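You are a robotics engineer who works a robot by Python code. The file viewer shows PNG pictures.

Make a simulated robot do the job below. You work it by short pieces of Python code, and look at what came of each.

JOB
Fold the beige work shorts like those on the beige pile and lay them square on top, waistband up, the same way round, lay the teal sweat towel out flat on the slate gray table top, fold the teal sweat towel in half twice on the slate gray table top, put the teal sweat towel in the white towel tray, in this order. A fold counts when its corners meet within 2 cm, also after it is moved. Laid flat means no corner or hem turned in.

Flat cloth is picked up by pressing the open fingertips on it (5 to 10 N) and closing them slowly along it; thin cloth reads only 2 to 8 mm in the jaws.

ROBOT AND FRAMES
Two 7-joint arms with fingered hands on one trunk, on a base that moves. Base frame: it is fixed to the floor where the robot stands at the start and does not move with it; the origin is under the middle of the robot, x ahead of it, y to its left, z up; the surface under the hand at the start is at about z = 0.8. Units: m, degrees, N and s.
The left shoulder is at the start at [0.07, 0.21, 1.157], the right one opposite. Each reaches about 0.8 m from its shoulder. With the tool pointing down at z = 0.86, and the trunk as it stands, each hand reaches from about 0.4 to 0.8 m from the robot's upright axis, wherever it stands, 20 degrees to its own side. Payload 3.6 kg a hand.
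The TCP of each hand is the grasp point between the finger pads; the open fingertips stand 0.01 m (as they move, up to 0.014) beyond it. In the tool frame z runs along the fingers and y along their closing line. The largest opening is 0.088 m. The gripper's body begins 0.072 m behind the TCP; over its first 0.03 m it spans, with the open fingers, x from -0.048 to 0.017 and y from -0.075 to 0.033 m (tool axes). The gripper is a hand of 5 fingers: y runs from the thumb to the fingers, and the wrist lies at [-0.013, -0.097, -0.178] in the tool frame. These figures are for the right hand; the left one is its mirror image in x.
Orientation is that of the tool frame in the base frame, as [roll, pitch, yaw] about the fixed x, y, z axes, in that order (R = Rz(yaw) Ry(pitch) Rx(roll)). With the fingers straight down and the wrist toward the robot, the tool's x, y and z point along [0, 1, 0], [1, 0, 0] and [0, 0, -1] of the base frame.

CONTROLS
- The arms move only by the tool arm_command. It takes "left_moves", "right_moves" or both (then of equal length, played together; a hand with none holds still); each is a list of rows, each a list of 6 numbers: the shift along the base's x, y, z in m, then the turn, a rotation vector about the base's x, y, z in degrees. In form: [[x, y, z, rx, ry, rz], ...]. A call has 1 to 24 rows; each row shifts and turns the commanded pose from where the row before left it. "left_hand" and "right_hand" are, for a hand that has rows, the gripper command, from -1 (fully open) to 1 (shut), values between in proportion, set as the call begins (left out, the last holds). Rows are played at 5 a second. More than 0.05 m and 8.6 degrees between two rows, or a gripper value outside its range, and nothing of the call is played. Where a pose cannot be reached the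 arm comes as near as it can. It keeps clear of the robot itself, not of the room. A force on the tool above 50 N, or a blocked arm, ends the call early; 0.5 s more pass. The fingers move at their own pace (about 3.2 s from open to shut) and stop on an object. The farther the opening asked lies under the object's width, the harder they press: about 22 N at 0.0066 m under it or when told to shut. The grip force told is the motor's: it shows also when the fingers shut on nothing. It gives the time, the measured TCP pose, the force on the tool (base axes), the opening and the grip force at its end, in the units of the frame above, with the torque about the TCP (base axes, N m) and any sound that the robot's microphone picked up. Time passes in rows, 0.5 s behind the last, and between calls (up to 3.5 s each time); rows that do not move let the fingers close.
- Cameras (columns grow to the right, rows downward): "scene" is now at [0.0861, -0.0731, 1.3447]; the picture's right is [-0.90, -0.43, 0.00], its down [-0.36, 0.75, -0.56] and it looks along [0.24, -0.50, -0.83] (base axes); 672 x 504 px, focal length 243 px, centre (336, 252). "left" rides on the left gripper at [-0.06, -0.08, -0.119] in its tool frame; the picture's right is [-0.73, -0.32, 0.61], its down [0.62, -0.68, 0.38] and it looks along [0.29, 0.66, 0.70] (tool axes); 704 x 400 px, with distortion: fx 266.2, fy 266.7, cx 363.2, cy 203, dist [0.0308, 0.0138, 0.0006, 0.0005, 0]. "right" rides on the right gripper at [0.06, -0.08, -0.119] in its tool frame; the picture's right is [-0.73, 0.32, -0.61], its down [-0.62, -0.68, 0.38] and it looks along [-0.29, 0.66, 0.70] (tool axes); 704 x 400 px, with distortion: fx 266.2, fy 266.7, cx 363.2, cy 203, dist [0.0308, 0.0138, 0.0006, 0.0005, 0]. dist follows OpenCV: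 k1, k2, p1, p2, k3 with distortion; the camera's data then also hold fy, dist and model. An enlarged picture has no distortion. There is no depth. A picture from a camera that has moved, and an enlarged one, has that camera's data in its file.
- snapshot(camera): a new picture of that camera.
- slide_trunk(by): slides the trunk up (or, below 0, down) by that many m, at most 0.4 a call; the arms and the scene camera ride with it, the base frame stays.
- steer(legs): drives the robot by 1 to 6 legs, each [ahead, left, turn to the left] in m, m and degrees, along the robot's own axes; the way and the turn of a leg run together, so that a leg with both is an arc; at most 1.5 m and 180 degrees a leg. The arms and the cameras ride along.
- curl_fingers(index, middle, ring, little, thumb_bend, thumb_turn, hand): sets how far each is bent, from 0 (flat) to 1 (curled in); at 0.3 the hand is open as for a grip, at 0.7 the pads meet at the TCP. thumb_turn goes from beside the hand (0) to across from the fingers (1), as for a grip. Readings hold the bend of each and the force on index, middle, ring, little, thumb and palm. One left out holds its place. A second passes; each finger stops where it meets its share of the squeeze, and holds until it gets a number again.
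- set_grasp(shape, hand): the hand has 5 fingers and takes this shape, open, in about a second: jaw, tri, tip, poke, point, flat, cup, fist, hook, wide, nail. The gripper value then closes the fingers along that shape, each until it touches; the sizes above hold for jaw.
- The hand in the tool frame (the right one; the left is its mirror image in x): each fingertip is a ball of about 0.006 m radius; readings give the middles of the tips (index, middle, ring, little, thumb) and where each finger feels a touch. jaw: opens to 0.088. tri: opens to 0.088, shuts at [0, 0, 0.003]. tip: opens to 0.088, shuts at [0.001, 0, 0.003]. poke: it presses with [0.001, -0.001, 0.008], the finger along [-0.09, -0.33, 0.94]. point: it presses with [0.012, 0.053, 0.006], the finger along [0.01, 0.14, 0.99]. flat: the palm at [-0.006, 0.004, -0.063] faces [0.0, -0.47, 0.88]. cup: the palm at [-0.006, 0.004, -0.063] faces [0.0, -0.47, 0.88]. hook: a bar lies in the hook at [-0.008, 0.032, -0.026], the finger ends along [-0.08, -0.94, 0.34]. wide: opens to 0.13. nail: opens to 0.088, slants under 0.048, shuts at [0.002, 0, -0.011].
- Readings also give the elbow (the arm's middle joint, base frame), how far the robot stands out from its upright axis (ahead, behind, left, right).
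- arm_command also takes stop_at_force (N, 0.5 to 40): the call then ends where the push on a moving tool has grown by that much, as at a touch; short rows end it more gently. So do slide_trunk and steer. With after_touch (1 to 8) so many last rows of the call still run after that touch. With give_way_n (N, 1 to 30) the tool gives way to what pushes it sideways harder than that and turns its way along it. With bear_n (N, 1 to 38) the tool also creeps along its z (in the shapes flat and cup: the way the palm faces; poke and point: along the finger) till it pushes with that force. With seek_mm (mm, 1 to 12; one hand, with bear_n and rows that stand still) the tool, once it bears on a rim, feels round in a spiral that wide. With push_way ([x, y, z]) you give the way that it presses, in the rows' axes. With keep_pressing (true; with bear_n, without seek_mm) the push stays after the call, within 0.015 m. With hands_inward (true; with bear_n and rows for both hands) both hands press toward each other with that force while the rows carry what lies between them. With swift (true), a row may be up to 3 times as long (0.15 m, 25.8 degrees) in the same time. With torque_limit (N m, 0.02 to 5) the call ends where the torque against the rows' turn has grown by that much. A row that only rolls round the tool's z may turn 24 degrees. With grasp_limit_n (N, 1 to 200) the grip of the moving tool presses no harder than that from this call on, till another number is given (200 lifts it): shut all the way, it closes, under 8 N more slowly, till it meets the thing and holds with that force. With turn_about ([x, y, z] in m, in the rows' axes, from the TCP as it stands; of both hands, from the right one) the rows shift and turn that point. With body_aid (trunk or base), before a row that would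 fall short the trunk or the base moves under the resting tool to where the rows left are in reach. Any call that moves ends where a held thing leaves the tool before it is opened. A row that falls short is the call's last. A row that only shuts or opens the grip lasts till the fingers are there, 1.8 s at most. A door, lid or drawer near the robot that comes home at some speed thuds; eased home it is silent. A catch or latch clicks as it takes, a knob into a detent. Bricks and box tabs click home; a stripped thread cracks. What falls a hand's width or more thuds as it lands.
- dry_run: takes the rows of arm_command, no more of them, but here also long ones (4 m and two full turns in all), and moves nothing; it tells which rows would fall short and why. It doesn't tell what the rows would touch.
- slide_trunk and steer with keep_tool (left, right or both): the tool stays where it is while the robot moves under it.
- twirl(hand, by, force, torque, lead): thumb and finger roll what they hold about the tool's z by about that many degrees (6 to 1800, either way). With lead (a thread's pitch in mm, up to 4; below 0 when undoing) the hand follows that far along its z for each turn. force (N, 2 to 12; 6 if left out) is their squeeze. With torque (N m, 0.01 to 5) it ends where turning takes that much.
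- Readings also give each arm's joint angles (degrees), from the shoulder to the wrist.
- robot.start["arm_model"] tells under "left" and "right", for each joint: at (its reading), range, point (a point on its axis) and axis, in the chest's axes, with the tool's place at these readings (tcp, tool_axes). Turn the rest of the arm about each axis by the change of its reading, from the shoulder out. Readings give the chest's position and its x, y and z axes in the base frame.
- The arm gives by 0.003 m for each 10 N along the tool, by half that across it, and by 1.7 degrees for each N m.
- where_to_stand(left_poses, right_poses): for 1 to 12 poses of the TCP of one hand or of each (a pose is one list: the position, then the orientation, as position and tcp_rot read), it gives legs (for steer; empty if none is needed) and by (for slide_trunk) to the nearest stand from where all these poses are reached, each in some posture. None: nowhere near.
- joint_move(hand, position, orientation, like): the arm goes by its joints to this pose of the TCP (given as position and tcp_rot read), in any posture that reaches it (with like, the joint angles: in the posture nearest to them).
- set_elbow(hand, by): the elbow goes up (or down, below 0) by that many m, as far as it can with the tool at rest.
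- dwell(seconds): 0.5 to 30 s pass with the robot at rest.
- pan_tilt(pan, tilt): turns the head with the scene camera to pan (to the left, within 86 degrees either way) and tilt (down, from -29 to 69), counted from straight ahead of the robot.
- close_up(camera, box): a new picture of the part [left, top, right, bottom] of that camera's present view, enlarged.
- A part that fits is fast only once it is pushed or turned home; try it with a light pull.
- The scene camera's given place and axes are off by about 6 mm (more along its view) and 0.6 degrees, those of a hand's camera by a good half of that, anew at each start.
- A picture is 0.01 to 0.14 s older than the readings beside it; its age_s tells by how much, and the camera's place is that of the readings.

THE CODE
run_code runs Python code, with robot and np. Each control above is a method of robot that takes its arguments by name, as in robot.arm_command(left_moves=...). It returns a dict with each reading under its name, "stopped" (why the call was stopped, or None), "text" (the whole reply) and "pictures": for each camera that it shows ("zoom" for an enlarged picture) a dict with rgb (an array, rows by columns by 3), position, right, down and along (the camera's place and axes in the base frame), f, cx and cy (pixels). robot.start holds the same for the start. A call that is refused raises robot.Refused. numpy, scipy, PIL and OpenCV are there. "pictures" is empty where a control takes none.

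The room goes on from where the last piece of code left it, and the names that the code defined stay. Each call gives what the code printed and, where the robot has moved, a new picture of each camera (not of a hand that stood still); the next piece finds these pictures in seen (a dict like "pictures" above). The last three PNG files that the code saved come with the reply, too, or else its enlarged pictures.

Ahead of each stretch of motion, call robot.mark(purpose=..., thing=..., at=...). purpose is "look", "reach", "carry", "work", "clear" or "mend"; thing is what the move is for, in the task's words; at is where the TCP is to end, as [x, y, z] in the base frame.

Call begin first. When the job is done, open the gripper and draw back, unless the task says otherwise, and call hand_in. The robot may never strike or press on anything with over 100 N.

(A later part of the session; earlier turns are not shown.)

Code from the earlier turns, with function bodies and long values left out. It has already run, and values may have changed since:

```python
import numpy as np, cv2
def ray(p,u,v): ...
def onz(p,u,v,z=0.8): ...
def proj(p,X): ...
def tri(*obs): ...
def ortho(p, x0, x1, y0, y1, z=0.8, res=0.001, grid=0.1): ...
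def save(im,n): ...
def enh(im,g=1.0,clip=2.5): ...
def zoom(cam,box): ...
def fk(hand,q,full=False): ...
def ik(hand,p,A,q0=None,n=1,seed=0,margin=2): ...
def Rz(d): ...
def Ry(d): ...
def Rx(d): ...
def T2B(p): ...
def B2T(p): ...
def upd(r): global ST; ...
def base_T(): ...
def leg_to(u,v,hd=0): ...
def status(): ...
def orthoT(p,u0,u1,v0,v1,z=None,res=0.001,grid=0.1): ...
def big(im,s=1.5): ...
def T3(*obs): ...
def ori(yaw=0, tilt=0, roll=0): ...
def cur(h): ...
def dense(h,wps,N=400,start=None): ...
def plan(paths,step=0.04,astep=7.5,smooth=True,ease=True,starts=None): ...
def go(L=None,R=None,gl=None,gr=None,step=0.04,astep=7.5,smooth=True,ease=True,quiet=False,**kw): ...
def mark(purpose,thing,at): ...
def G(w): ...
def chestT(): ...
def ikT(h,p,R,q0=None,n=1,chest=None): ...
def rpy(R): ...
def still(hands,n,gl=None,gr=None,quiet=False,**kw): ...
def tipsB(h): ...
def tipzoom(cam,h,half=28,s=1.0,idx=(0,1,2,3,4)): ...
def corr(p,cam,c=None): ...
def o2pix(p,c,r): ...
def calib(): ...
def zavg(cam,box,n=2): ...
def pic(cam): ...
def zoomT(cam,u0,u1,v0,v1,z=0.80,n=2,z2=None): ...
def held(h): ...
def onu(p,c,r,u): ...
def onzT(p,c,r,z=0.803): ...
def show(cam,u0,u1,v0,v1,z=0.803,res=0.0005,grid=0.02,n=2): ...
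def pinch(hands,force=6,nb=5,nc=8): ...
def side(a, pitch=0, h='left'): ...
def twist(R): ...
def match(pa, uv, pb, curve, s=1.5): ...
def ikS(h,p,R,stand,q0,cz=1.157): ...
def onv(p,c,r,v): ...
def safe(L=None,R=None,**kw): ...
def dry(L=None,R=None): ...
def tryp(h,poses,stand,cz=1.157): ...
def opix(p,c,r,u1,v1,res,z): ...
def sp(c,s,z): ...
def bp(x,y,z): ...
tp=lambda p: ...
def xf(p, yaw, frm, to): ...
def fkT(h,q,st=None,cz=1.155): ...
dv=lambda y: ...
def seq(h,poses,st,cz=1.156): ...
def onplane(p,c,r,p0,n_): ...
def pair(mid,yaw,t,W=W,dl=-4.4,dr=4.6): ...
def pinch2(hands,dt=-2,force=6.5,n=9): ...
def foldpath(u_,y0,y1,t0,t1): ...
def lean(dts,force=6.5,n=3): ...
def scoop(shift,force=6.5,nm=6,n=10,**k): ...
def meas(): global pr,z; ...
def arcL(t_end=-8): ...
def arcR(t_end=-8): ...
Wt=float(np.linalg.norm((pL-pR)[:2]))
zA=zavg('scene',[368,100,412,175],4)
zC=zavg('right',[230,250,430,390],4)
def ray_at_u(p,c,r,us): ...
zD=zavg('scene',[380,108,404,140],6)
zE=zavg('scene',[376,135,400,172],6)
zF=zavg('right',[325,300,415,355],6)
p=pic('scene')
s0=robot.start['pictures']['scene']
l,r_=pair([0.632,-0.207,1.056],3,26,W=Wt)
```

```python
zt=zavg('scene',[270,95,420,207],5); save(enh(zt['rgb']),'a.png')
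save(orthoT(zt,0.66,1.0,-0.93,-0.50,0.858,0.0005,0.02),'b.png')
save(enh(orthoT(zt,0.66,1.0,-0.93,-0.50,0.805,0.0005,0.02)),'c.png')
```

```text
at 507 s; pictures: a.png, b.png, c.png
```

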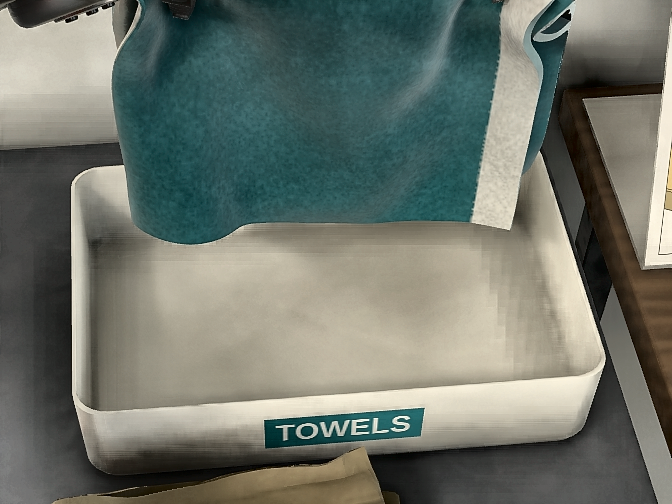

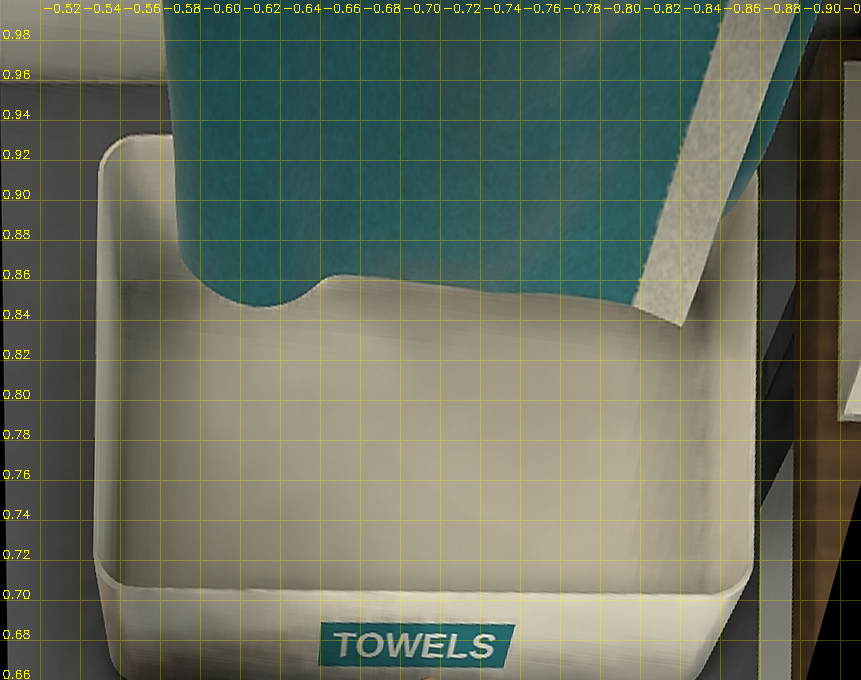

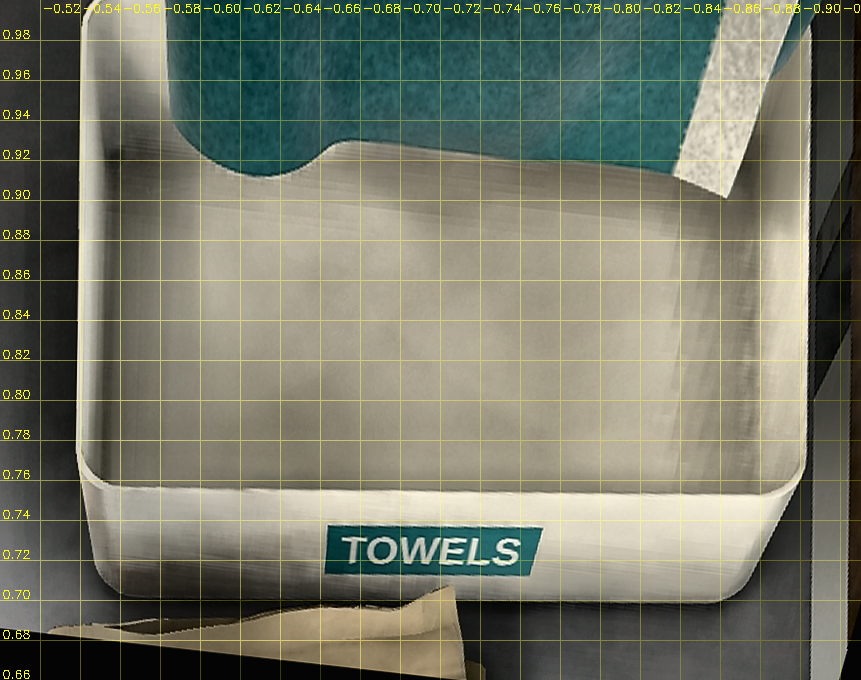

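```python
YT=-0.8; VM=-0.715
wp=[pair([0.86,VM,1.03],YT,31,W=Wt),pair([0.893,VM,0.985],YT,34,W=Wt),pair([0.895,VM,0.962],YT,34,W=Wt),pair([0.888,VM,0.942],YT,34,W=Wt)]
mark('carry','teal sweat towel',[0.888,VM,0.942])
safe(L=[w[0] for w in wp],R=[w[1] for w in wp],step=0.016)
print(held('left'),held('right'))
zt=zavg('scene',[270,85,420,197],4); save(enh(zt['rgb']),'a.png')
```

```text
every row is in reach
["left joints allow a turn about the tool's z of: [40.0, -50.0]", "right joints allow a turn about the tool's z of: [70.0, -20.0]"]
t 510.1 base T [ 0.121 -0.613 -5.656] chest z 1.1572 stopped None
  left T [ 0.8887 -0.6366  0.9423] rot [145.9, 0.1, 68.0] F [-0.8, -0.7, 0.4] w 0.0 g 21.8 ff [0.1, 0.0, 0.0, 0.1, 0.0, 0.0] q [75.6, 13.5, -87.4, 59.8, 6.7, -47.1, 83.1]
  right T [ 0.8871 -0.7943  0.9421] rot [146.2, 0.2, 76.8] F [1.4, 1.5, 0.5] w 0.0 g 21.6 ff [0.0, 0.0, 0.0, 0.0, 0.1, 0.1] q [71.2, 21.2, -77.0, 58.7, 13.7, -30.2, 63.6]
gap 0.0177/0.0154 grip 21.8 gap 0.0179/0.0170 grip 21.6
at 510 s; pictures: scene, right, left, a.png
```

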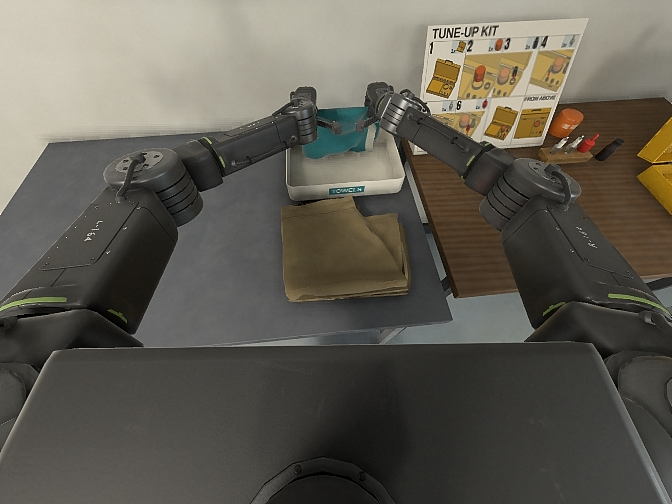

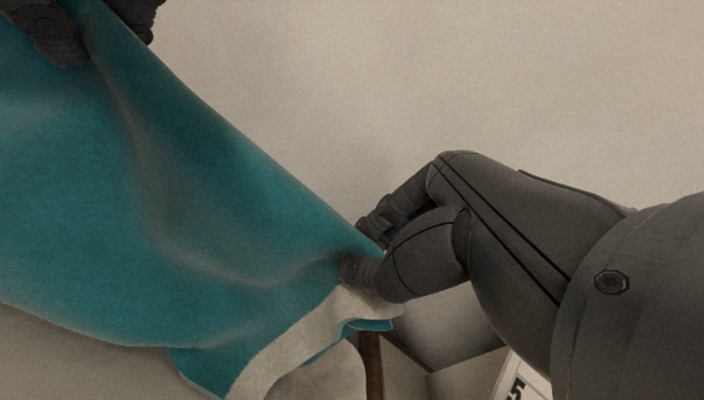

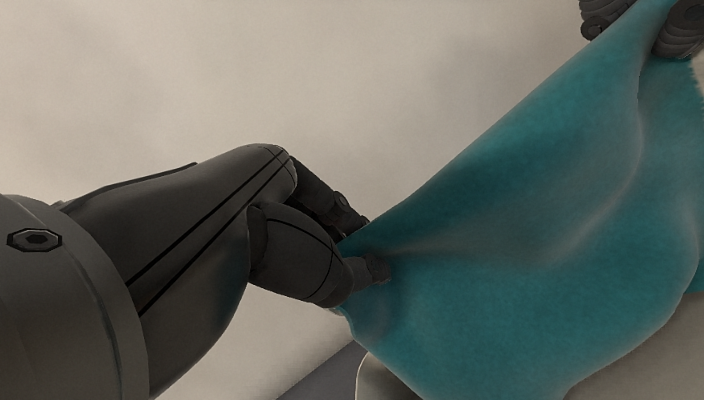

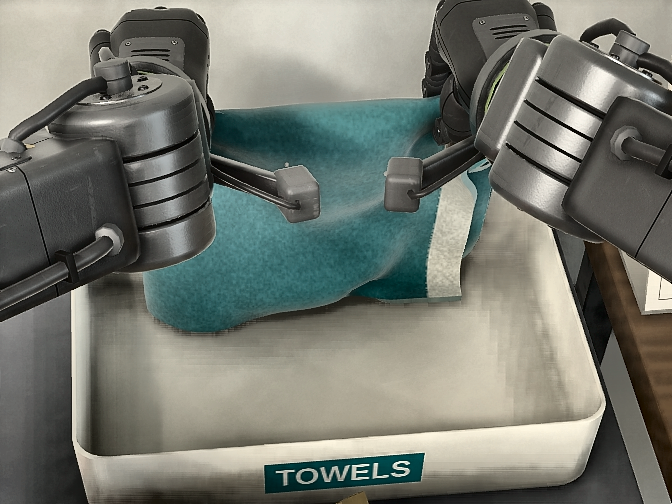

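```python
for c,r_ in [(461,296),(428,298),(380,300),(345,296),(250,318),(190,334),(150,318)]: print((c,r_),np.round(onzT(zt,c,r_,0.806),4))
z1=zavg('scene',[335,122,385,160],5); save(enh(z1['rgb']),'a.png')
z2=zavg('scene',[295,127,350,168],5); save(enh(z2['rgb']),'b.png')
z3=zavg('right',[130,290,350,400],5); save(enh(z3['rgb']),'c.png')
```

```text
(461, 296) [ 0.8812 -0.8229  0.806 ]
(428, 298) [ 0.8818 -0.7985  0.806 ]
(380, 300) [ 0.8836 -0.7634  0.806 ]
(345, 296) [ 0.8907 -0.7386  0.806 ]
(250, 318) [ 0.8756 -0.6675  0.806 ]
(190, 334) [ 0.8642 -0.6235  0.806 ]
(150, 318) [ 0.8837 -0.5959  0.806 ]
at 510 s; pictures: a.png, b.png, c.png
```

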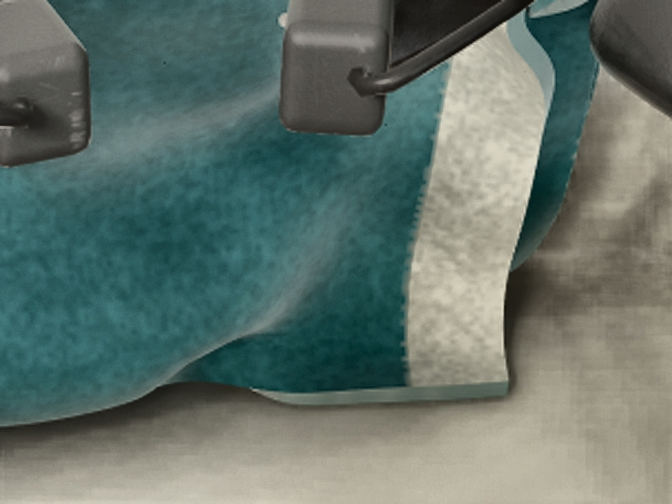

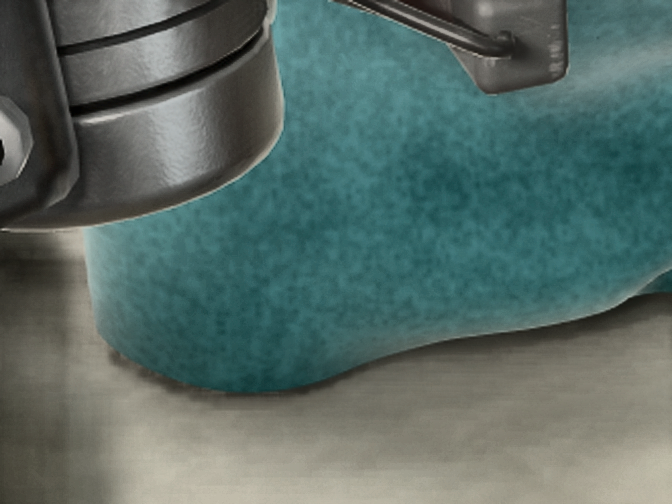

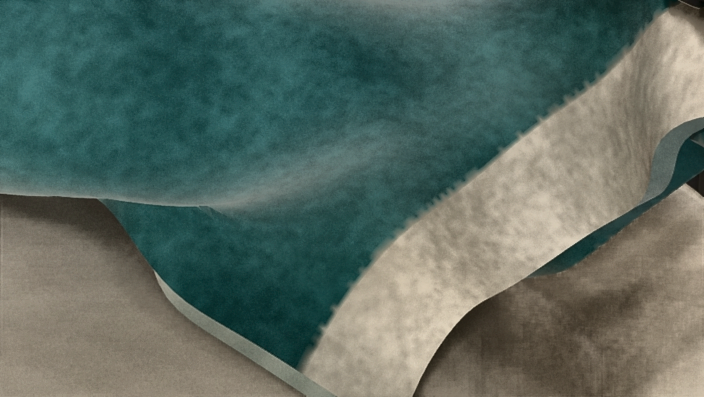

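```python
wp=[pair([0.868,VM,0.956],YT,32,W=Wt),pair([0.848,VM,0.952],YT,30,W=Wt),pair([0.846,VM,0.93],YT,28,W=Wt)]
mark('carry','teal sweat towel',[0.846,VM,0.93])
safe(L=[w[0] for w in wp],R=[w[1] for w in wp],step=0.008)
print(held('left'),held('right'))
zt=zavg('scene',[270,85,420,197],4); save(enh(zt['rgb']),'a.png')
```

```text
every row is in reach
["left joints allow a turn about the tool's z of: [40.0, -70.0]", "right joints allow a turn about the tool's z of: [90.0, -20.0]"]
t 512.5 base T [ 0.121 -0.613 -5.656] chest z 1.1563 stopped None
  left T [ 0.8476 -0.6364  0.9305] rot [152.0, 0.0, 67.9] F [-0.8, -0.4, 0.3] w 0.0 g 22.1 ff [0.0, 0.0, 0.0, 0.1, 0.0, 0.0] q [75.8, 17.9, -88.2, 71.6, 13.6, -55.2, 80.4]
  right T [ 0.8444 -0.7932  0.9297] rot [151.7, -0.2, 77.2] F [1.0, 0.0, 0.3] w 0.0 g 22.2 ff [0.0, 0.0, 0.0, 0.0, 0.0, 0.0] q [70.1, 27.7, -77.7, 72.4, 19.3, -39.0, 61.5]
gap 0.0177/0.0142 grip 22.1 gap 0.0179/0.0170 grip 22.2
at 513 s; pictures: scene, right, left, a.png
```

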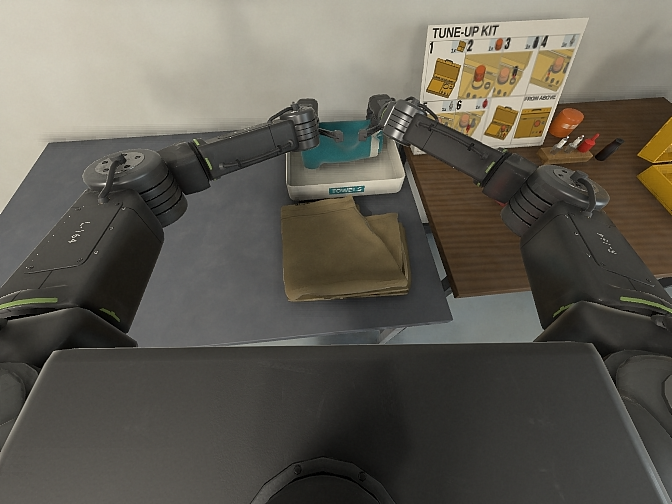

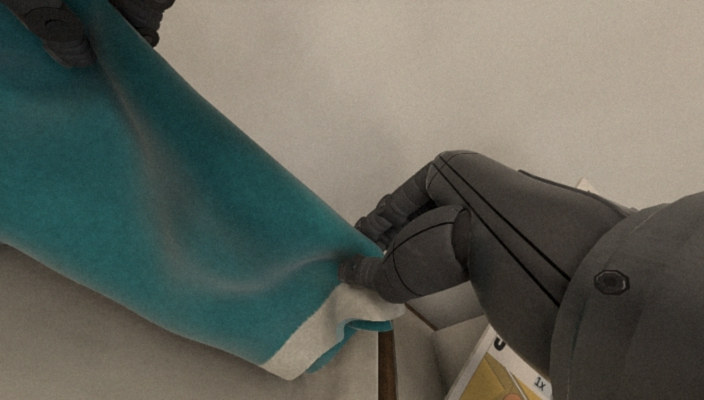

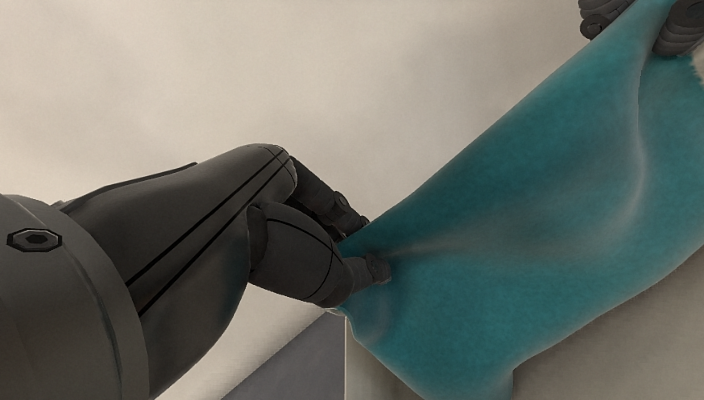

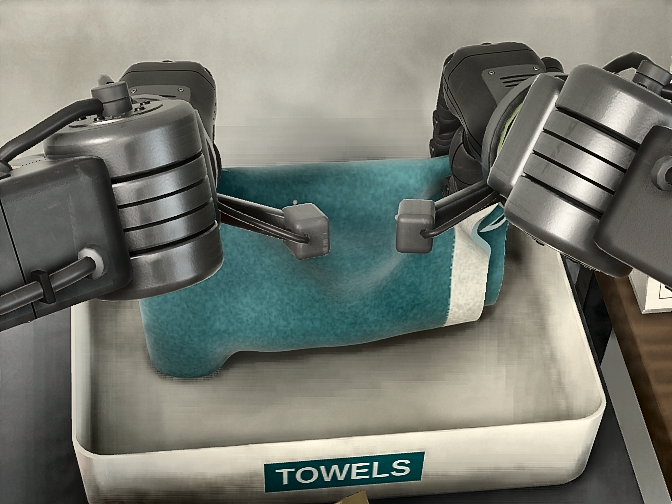

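```python
for c,r_ in [(482,320),(445,326),(380,340),(300,350),(240,352),(215,373),(185,379),(152,365)]: print((c,r_),np.round(onzT(zt,c,r_,0.806),4))
z1=zavg('scene',[345,126,395,164],5); save(enh(z1['rgb']),'a.png')
z2=zavg('scene',[292,140,342,178],5); save(enh(z2['rgb']),'b.png')
z3=zavg('right',[220,290,410,400],5); save(enh(z3['rgb']),'c.png')
pl=pic('left'); pr=pic('right')
print(B2T(pl['position']),B2T(pr['position']),B2T(zt['position']))
for c,r_ in [(513,398),(514,368),(600,315),(700,248)]: print('L',np.round(onzT(pl,c,r_,0.806),4),np.round(onzT(pl,c,r_,0.82),4))
for c,r_ in [(292,380),(258,367),(180,338),(100,292),(5,245)]: print('R',np.round(onzT(pr,c,r_,0.806),4),np.round(onzT(pr,c,r_,0.82),4))
```

```text
(482, 320) [ 0.8538 -0.833   0.806 ]
(445, 326) [ 0.8507 -0.8055  0.806 ]
(380, 340) [ 0.842  -0.7571  0.806 ]
(300, 350) [ 0.8385 -0.6996  0.806 ]
(240, 352) [ 0.8412 -0.6573  0.806 ]
(215, 373) [ 0.8228 -0.6382  0.806 ]
(185, 379) [ 0.8194 -0.6171  0.806 ]
(152, 365) [ 0.8355 -0.595   0.806 ]
[ 0.7173 -0.6852  0.997 ] [ 0.7111 -0.7394  0.9986] [ 0.2346 -0.6279  1.3553]
L [ 0.8237 -0.6386  0.806 ] [ 0.8159 -0.6421  0.82  ]
L [ 0.8366 -0.6491  0.806 ] [ 0.8279 -0.6517  0.82  ]
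L [ 0.8369 -0.7093  0.806 ] [ 0.8281 -0.7075  0.82  ]
L [ 0.8414 -0.7702  0.806 ] [ 0.8323 -0.7639  0.82  ]
R [ 0.8535 -0.8361  0.806 ] [ 0.8432 -0.8291  0.82  ]
R [ 0.8481 -0.8063  0.806 ] [ 0.8382 -0.8015  0.82  ]
R [ 0.8381 -0.7498  0.806 ] [ 0.8289 -0.749   0.82  ]
R [ 0.8386 -0.6969  0.806 ] [ 0.8294 -0.7     0.82  ]
R [ 0.8377 -0.6491  0.806 ] [ 0.8285 -0.6557  0.82  ]
at 513 s; pictures: a.png, b.png, c.png
```

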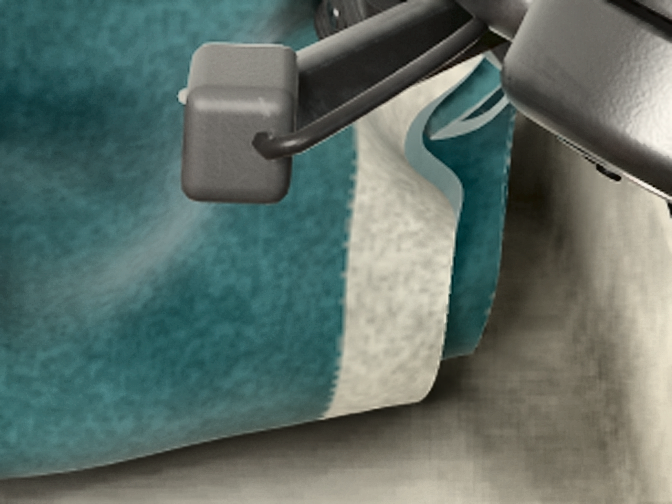

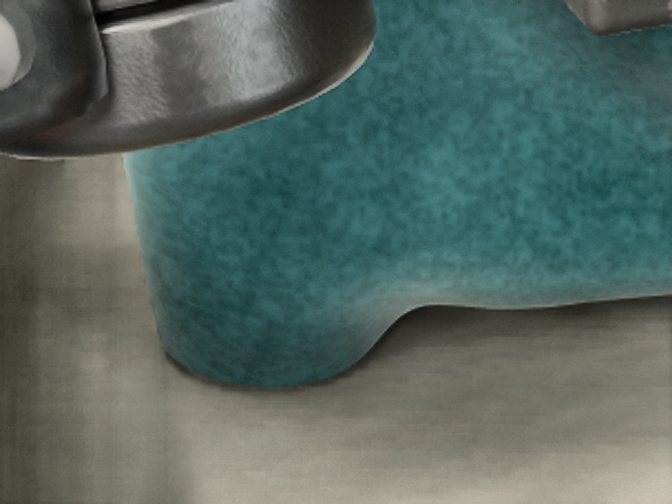

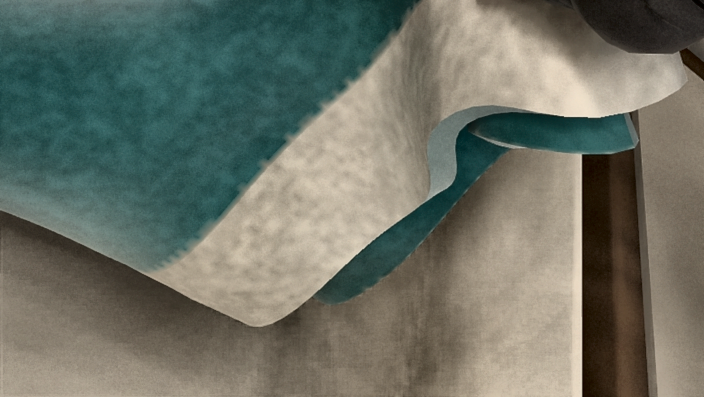

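```python
for a_,b_ in [((475,353),(335,303)),((475,353),(352,300)),((445,360),(315,297))]: print(T3((z1,*a_),(z3,*b_)))
print('C bulge',T3((z1,428,402),(z3,258,326)), T3((z1,325,418),(z3,150,272)))
print('tube',T3((z2,365,358),(pl,513,398)),T3((z2,420,306),(pl,516,367)))
```

```text
(array([ 0.8535, -0.841 ,  0.8208]), array([0.0013, 0.0013]))
(array([ 0.8518, -0.8412,  0.824 ]), array([0.0031, 0.0031]))
(array([ 0.8481, -0.8327,  0.8249]), array([0.0023, 0.0023]))
C bulge (array([ 0.8467, -0.8294,  0.8128]), array([0.001, 0.001])) (array([ 0.8466, -0.8046,  0.8101]), array([0.0008, 0.0008]))
tube (array([ 0.8185, -0.6414,  0.8143]), array([0.0008, 0.0008])) (array([ 0.8253, -0.6547,  0.8225]), array([0.0014, 0.0014]))
at 513 s; pictures: none, as the robot has not moved
```

```python
def lr(uL,zL,uR,zR,t):
    yw=YT+np.degrees(np.arctan2(-(uL-uR),Wt))
    dvv=np.sqrt(max(Wt**2-(uL-uR)**2-(zL-zR)**2,0))
    return ([uL,VM+dvv/2,zL],ori(yw-4.4,t)),([uR,VM-dvv/2,zR],ori(yw+4.6,t))
wp=[lr(0.862,0.943,0.856,0.937,29),lr(0.884,0.939,0.871,0.931,30),lr(0.880,0.930,0.869,0.920,29),lr(0.860,0.920,0.852,0.909,26),lr(0.836,0.894,0.831,0.886,21)]
mark('carry','teal sweat towel',[0.833,VM,0.89])
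safe(L=[w[0] for w in wp],R=[w[1] for w in wp],step=0.008)
print(held('left'),held('right'))
zt=zavg('scene',[270,95,420,207],4); save(enh(zt['rgb']),'a.png')
```

```text
every row is in reach
["left joints allow a turn about the tool's z of: [40.0, -70.0]", "right joints allow a turn about the tool's z of: [80.0, -20.0]"]
t 516.6 base T [ 0.121 -0.613 -5.656] chest z 1.1568 stopped None
  left T [ 0.8356 -0.6364  0.8938] rot [159.0, 0.1, 66.5] F [0.2, -0.9, 0.3] w 0.0 g 21.7 ff [0.0, 0.0, 0.0, 0.0, 0.0, 0.1] q [74.5, 17.3, -89.0, 69.2, 21.0, -53.1, 75.8]
  right T [ 0.831  -0.7935  0.8862] rot [158.9, -0.1, 75.3] F [1.1, 1.0, 0.6] w 0.0 g 21.6 ff [0.1, 0.0, 0.0, 0.0, 0.0, 0.1] q [69.0, 26.1, -79.9, 69.7, 24.9, -41.6, 59.2]
gap 0.0171/0.0145 grip 21.7 gap 0.0172/0.0170 grip 21.6
at 517 s; pictures: scene, right, left, a.png
```

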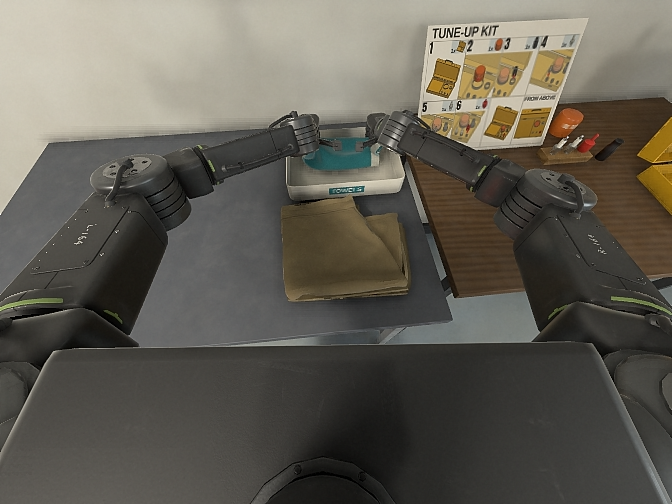

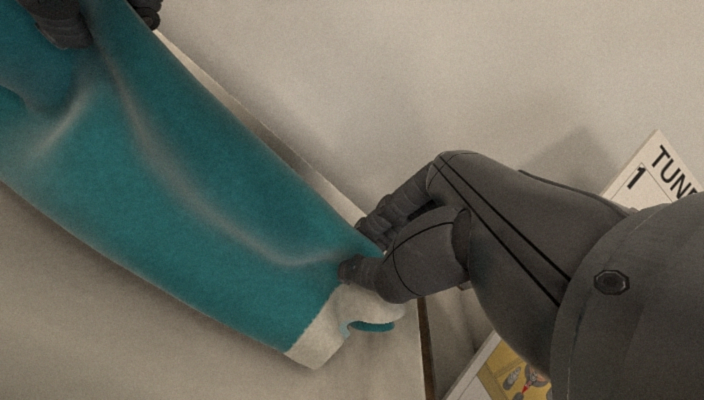

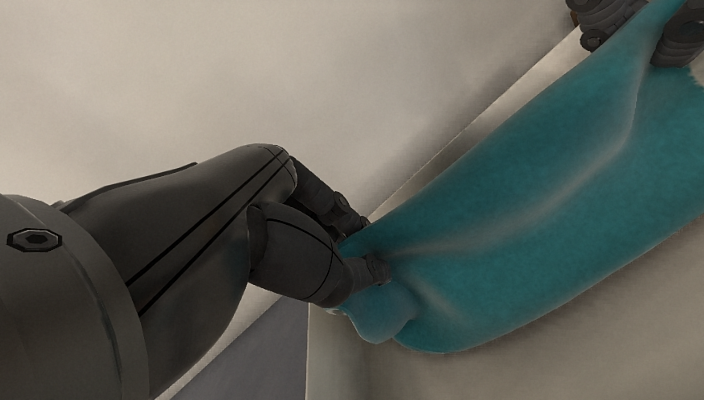

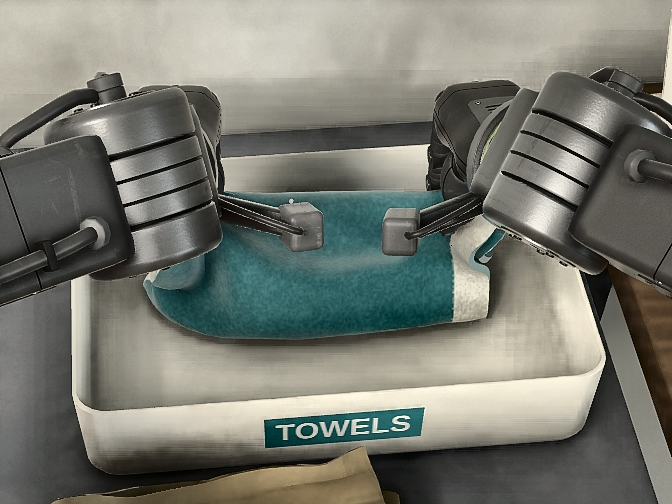

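```python
z1=zavg('scene',[345,133,395,171],5); save(enh(z1['rgb']),'a.png')
z2=zavg('scene',[292,140,342,178],5); save(enh(z2['rgb']),'b.png')
z3=zavg('left',[310,260,490,370],5); save(enh(z3['rgb']),'c.png')
pl=pic('left'); pr=pic('right')
print('R corner',T3((zt,486,318),(pr,315,370)),T3((zt,454,321),(pr,286,355)))
for c,r_ in [(400,330),(320,337),(240,339),(190,330),(160,312)]: print((c,r_),np.round(onzT(zt,c,r_,0.815),4))
```

```text
R corner (array([ 0.8089, -0.8272,  0.8095]), array([0.0007, 0.0007])) (array([ 0.8066, -0.8037,  0.8109]), array([0.0004, 0.0004]))
(400, 330) [ 0.7978 -0.7637  0.815 ]
(320, 337) [ 0.7974 -0.7085  0.815 ]
(240, 339) [ 0.8016 -0.6541  0.815 ]
(190, 330) [ 0.8139 -0.6208  0.815 ]
(160, 312) [ 0.8334 -0.6014  0.815 ]
at 517 s; pictures: a.png, b.png, c.png
```

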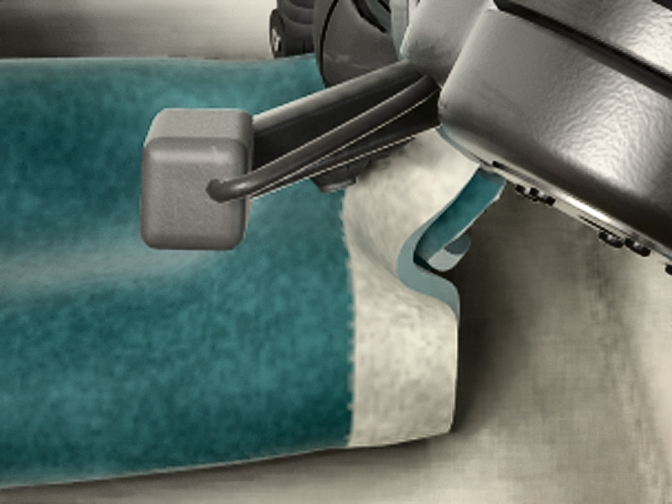

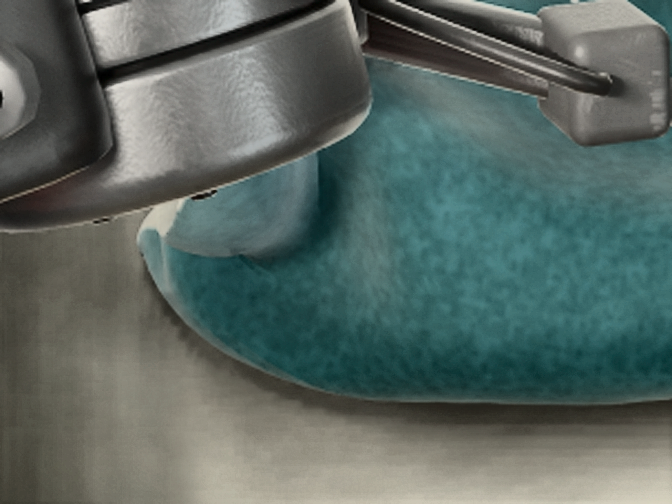

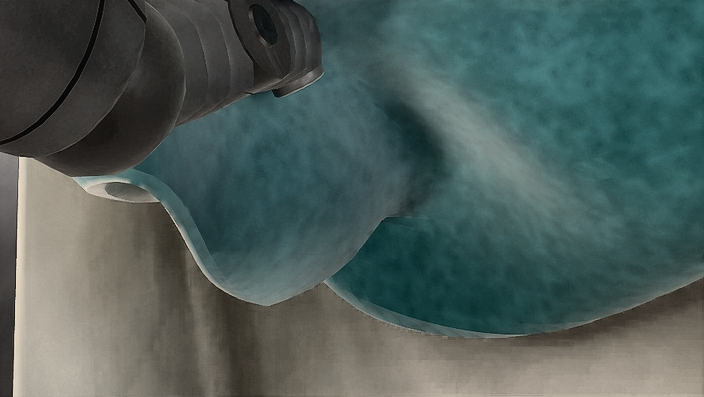

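```python
wp=[lr(0.850,0.925,0.842,0.910,25),lr(0.872,0.953,0.856,0.932,30),lr(0.901,0.954,0.866,0.940,32),lr(0.902,0.940,0.867,0.934,32)]
mark('mend','teal sweat towel',[0.885,VM,0.937])
safe(L=[w[0] for w in wp],R=[w[1] for w in wp],step=0.012)
print(held('left'),held('right'))
zt=zavg('scene',[270,85,420,197],4); save(enh(zt['rgb']),'a.png')
z2=zavg('scene',[292,127,347,168],5); save(enh(z2['rgb']),'b.png')
for c,r_ in [(470,310),(430,315),(380,320),(300,320),(240,315),(190,315),(150,300)]: print((c,r_),np.round(onzT(zt,c,r_,0.806),4))
```

```text
every row is in reach
["left joints allow a turn about the tool's z of: [20.0, -60.0]", "right joints allow a turn about the tool's z of: [60.0, -40.0]"]
t 519.2 base T [ 0.121 -0.613 -5.656] chest z 1.1581 stopped None
  left T [ 0.9027 -0.6382  0.9402] rot [148.4, -0.3, 55.7] F [-0.7, -0.6, 0.6] w 0.0 g 22.1 ff [0.0, 0.0, 0.0, 0.0, 0.0, 0.0] q [77.3, 14.4, -88.5, 52.9, 19.6, -29.1, 68.4]
  right T [ 0.8677 -0.7911  0.9338] rot [148.0, 0.1, 64.2] F [1.5, 0.5, 0.4] w 0.0 g 21.3 ff [0.1, 0.0, 0.1, 0.0, 0.0, 0.1] q [69.2, 19.5, -76.2, 64.8, 5.2, -49.0, 74.4]
gap 0.0169/0.0139 grip 22.1 gap 0.0175/0.0169 grip 21.3
(470, 310) [ 0.8671 -0.8268  0.806 ]
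(430, 315) [ 0.8652 -0.7971  0.806 ]
(380, 320) [ 0.8641 -0.7604  0.806 ]
(300, 320) [ 0.8706 -0.7031  0.806 ]
(240, 315) [ 0.8806 -0.6605  0.806 ]
(190, 315) [ 0.8846 -0.6246  0.806 ]
(150, 300) [ 0.9035 -0.5966  0.806 ]
at 520 s; pictures: scene, right, left, a.png, b.png
```

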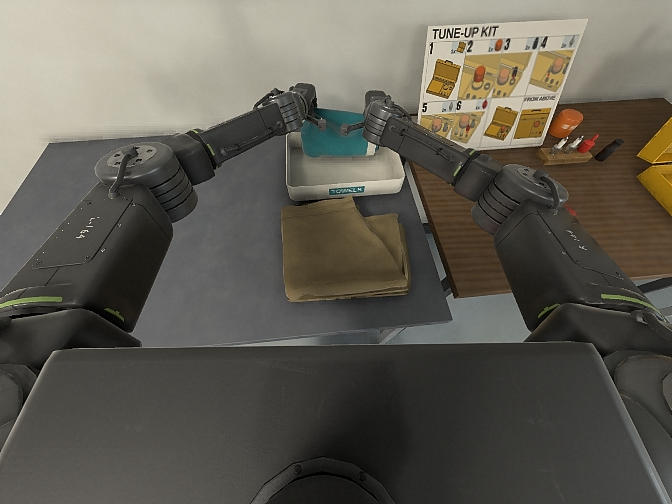

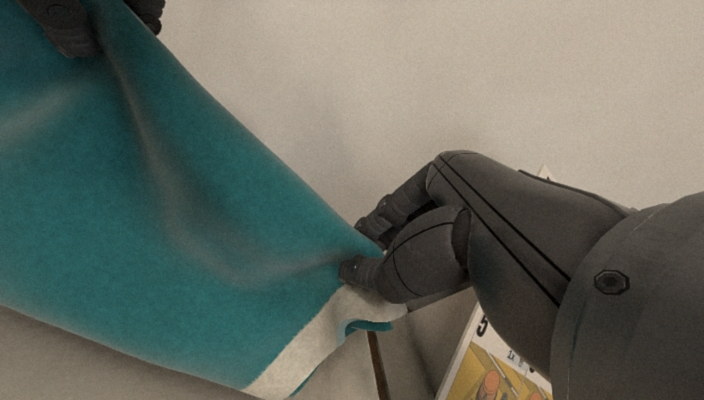

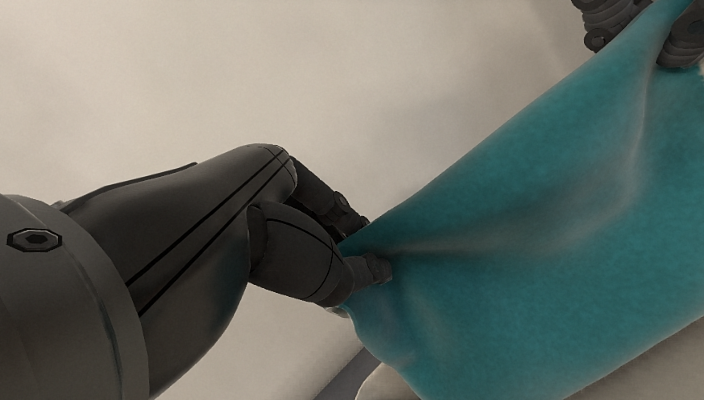

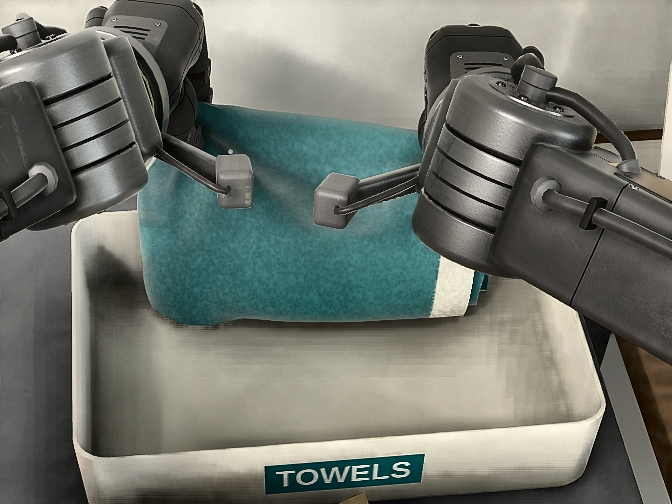

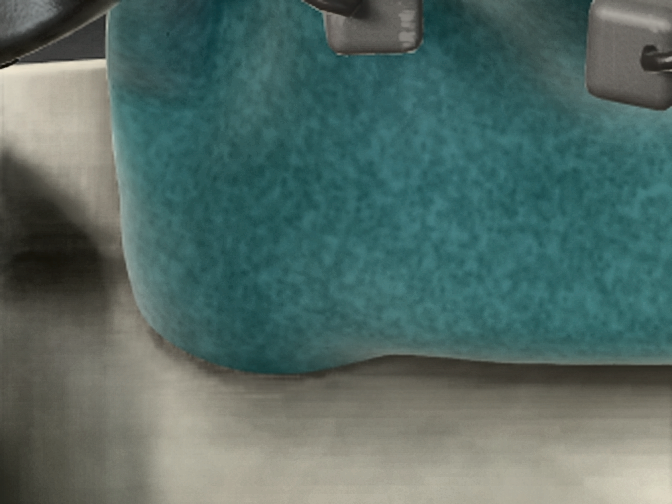

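```python
wp=[lr(0.874,0.939,0.874,0.933,30),lr(0.853,0.929,0.878,0.922,28),lr(0.849,0.908,0.864,0.909,25),lr(0.835,0.887,0.842,0.887,21)]
mark('carry','teal sweat towel',[0.838,VM,0.887])
safe(L=[w[0] for w in wp],R=[w[1] for w in wp],step=0.009)
print(held('left'),held('right'))
zt=zavg('scene',[270,95,420,207],4); save(enh(zt['rgb']),'a.png')
z2=zavg('scene',[292,140,342,178],5); save(enh(z2['rgb']),'b.png')
z3=zavg('left',[310,260,490,370],5); save(enh(z3['rgb']),'c.png')
```

```text
every row is in reach
["left joints allow a turn about the tool's z of: [40.0, -60.0]", "right joints allow a turn about the tool's z of: [80.0, -10.0]"]
t 522.9 base T [ 0.121 -0.613 -5.656] chest z 1.1569 stopped None
  left T [ 0.8342 -0.6371  0.8872] rot [158.8, 0.0, 70.2] F [0.0, -0.5, 0.5] w 0.0 g 22.3 ff [0.0, 0.1, 0.0, 0.1, 0.0, 0.0] q [71.8, 15.6, -85.8, 68.1, 17.2, -57.0, 77.1]
  right T [ 0.8415 -0.7942  0.8874] rot [159.1, -0.1, 79.9] F [1.2, 0.8, 0.5] w 0.0 g 21.9 ff [0.1, 0.1, 0.0, 0.0, 0.0, 0.0] q [72.3, 25.5, -84.4, 65.0, 32.7, -34.3, 53.5]
gap 0.0176/0.0148 grip 22.3 gap 0.0174/0.0161 grip 21.9
at 523 s; pictures: scene, right, left, a.png, b.png, c.png
```

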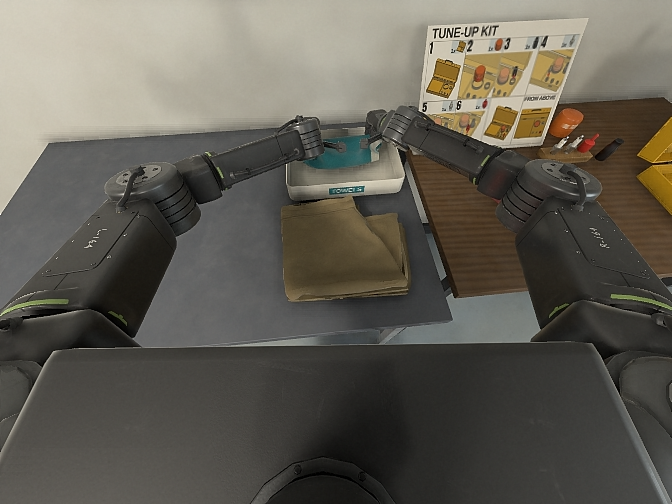

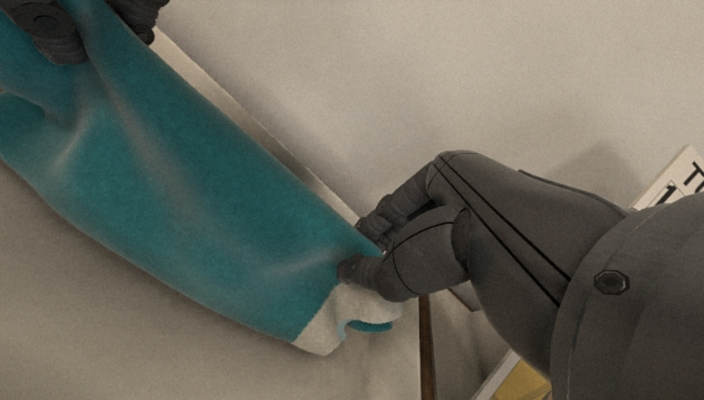

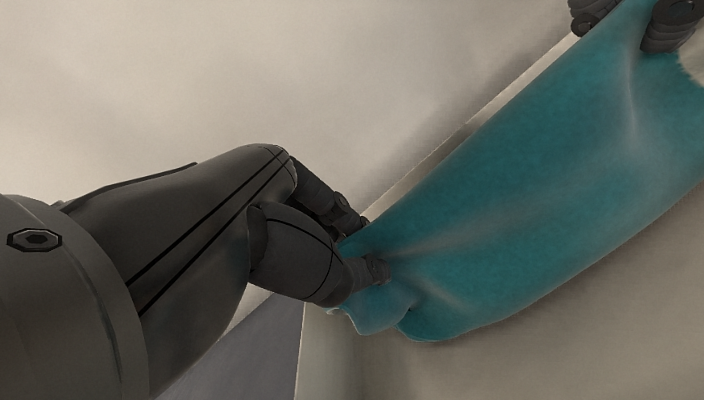

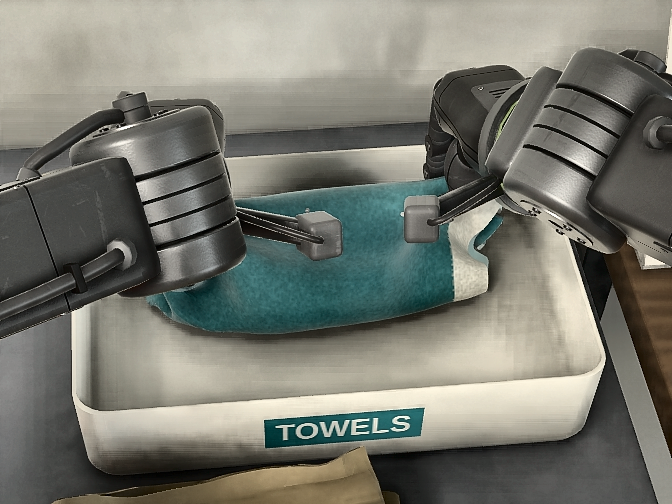

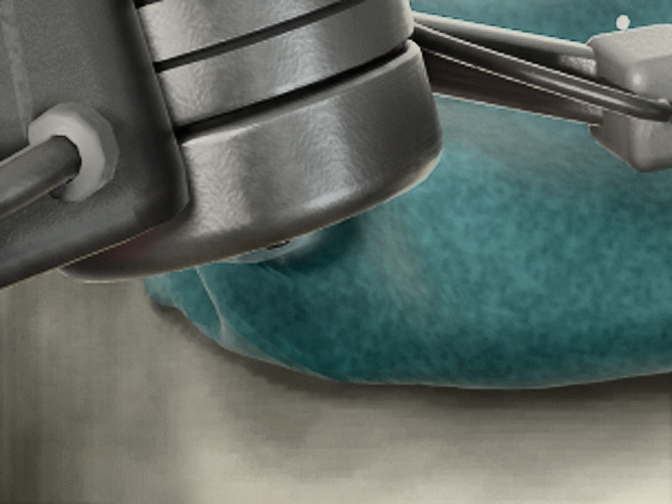

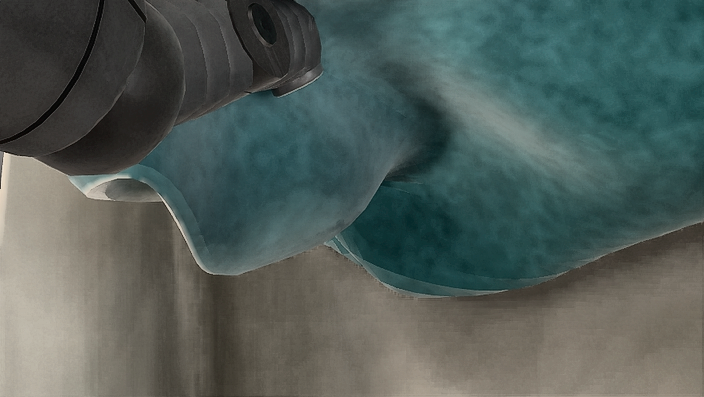

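```python
z4=zavg('right',[0,40,150,200],5); save(enh(z4['rgb']),'a.png')
z5=zavg('scene',[298,153,326,174],8); save(enh(z5['rgb']),'b.png')
z6=zavg('left',[375,295,465,350],6); save(enh(z6['rgb']),'c.png')
for c,r_ in [(150,295),(180,310),(222,345),(335,378),(480,388)]: print((c,r_),np.round(onzT(z2,c,r_,0.808),4))
for c,r_ in [(330,243),(370,275),(410,297),(510,292),(700,224)]: print((c,r_),np.round(onzT(z3,c,r_,0.808),4))
print('upper kink',[np.round(onzT(z3,212,273,zz),4) for zz in (0.84,0.85,0.86,0.87)],[np.round(onzT(z2,232,262,zz),4) for zz in (0.84,0.85,0.86,0.87)])
```

```text
(150, 295) [ 0.8518 -0.593   0.808 ]
(180, 310) [ 0.846  -0.5998  0.808 ]
(222, 345) [ 0.8334 -0.6091  0.808 ]
(335, 378) [ 0.8196 -0.6347  0.808 ]
(480, 388) [ 0.8126 -0.6682  0.808 ]
(330, 243) [ 0.8508 -0.5955  0.808 ]
(370, 275) [ 0.8389 -0.6027  0.808 ]
(410, 297) [ 0.8301 -0.6097  0.808 ]
(510, 292) [ 0.82  -0.629  0.808]
(700, 224) [ 0.812  -0.6637  0.808 ]
upper kink [array([ 0.8336, -0.5882,  0.84  ]), array([ 0.8243, -0.5962,  0.85  ]), array([ 0.8151, -0.6043,  0.86  ]), array([ 0.8058, -0.6123,  0.87  ])] [array([ 0.8242, -0.614 ,  0.84  ]), array([ 0.8127, -0.6142,  0.85  ]), array([ 0.8013, -0.6145,  0.86  ]), array([ 0.7899, -0.6148,  0.87  ])]
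at 523 s; pictures: a.png, b.png, c.png
```

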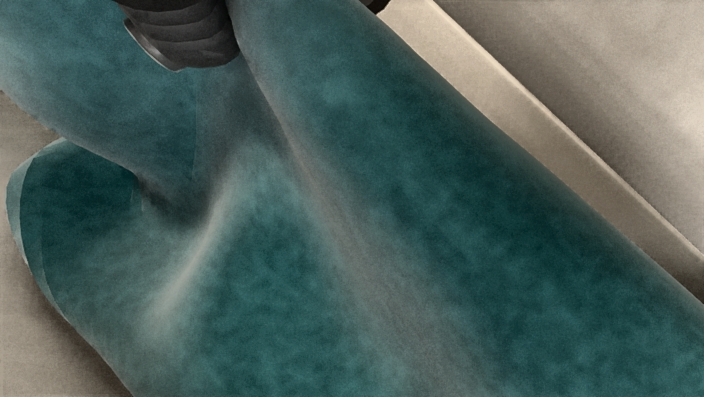

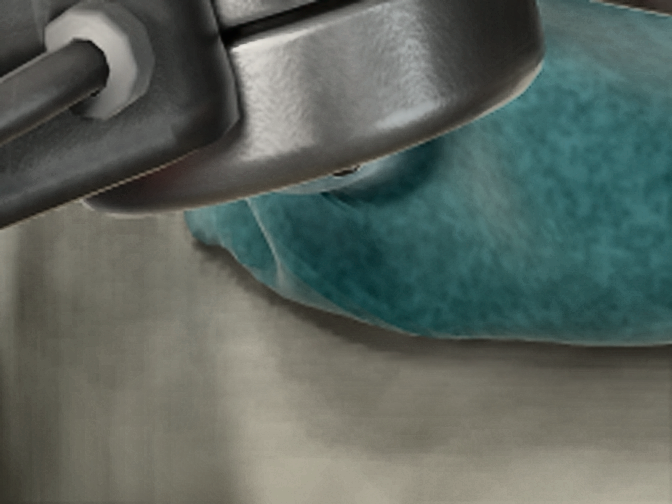

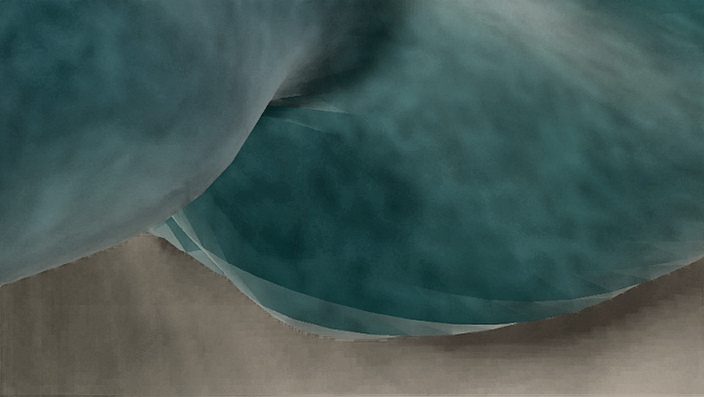

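```python
wp=[lr(0.802,0.876,0.818,0.868,16),lr(0.780,0.850,0.795,0.846,9),lr(0.772,0.832,0.784,0.831,4)]
mark('carry','teal sweat towel',[0.778,VM,0.831])
safe(L=[w[0] for w in wp],R=[w[1] for w in wp],step=0.009)
print(held('left'),held('right'))
zt=zavg('scene',[270,95,420,207],4); save(enh(zt['rgb']),'a.png')
save(orthoT(zt,0.68,0.96,-0.90,-0.52,0.82,0.0005,0.02),'b.png')
```

```text
every row is in reach
["left joints allow a turn about the tool's z of: [90.0, -60.0]", "right joints allow a turn about the tool's z of: [80.0, -20.0]"]
t 525.7 base T [ 0.121 -0.613 -5.656] chest z 1.158 stopped None
  left T [ 0.7715 -0.636   0.8324] rot [175.8, 0.3, 72.7] F [0.1, -0.4, 2.0] w 0.0 g 22.2 ff [0.0, 0.1, 0.1, 0.0, 0.0, 0.0] q [68.5, 16.0, -84.5, 71.5, 31.3, -65.5, 72.3]
  right T [ 0.7841 -0.793   0.8318] rot [176.0, 0.0, 81.4] F [1.4, 1.3, 2.0] w 0.0 g 22.3 ff [0.0, 0.0, 0.0, 0.0, 0.0, 0.0] q [73.5, 26.5, -90.9, 67.5, 51.7, -42.7, 43.1]
gap 0.0173/0.0155 grip 22.2 gap 0.0172/0.0174 grip 22.3
at 526 s; pictures: scene, right, left, a.png, b.png
```

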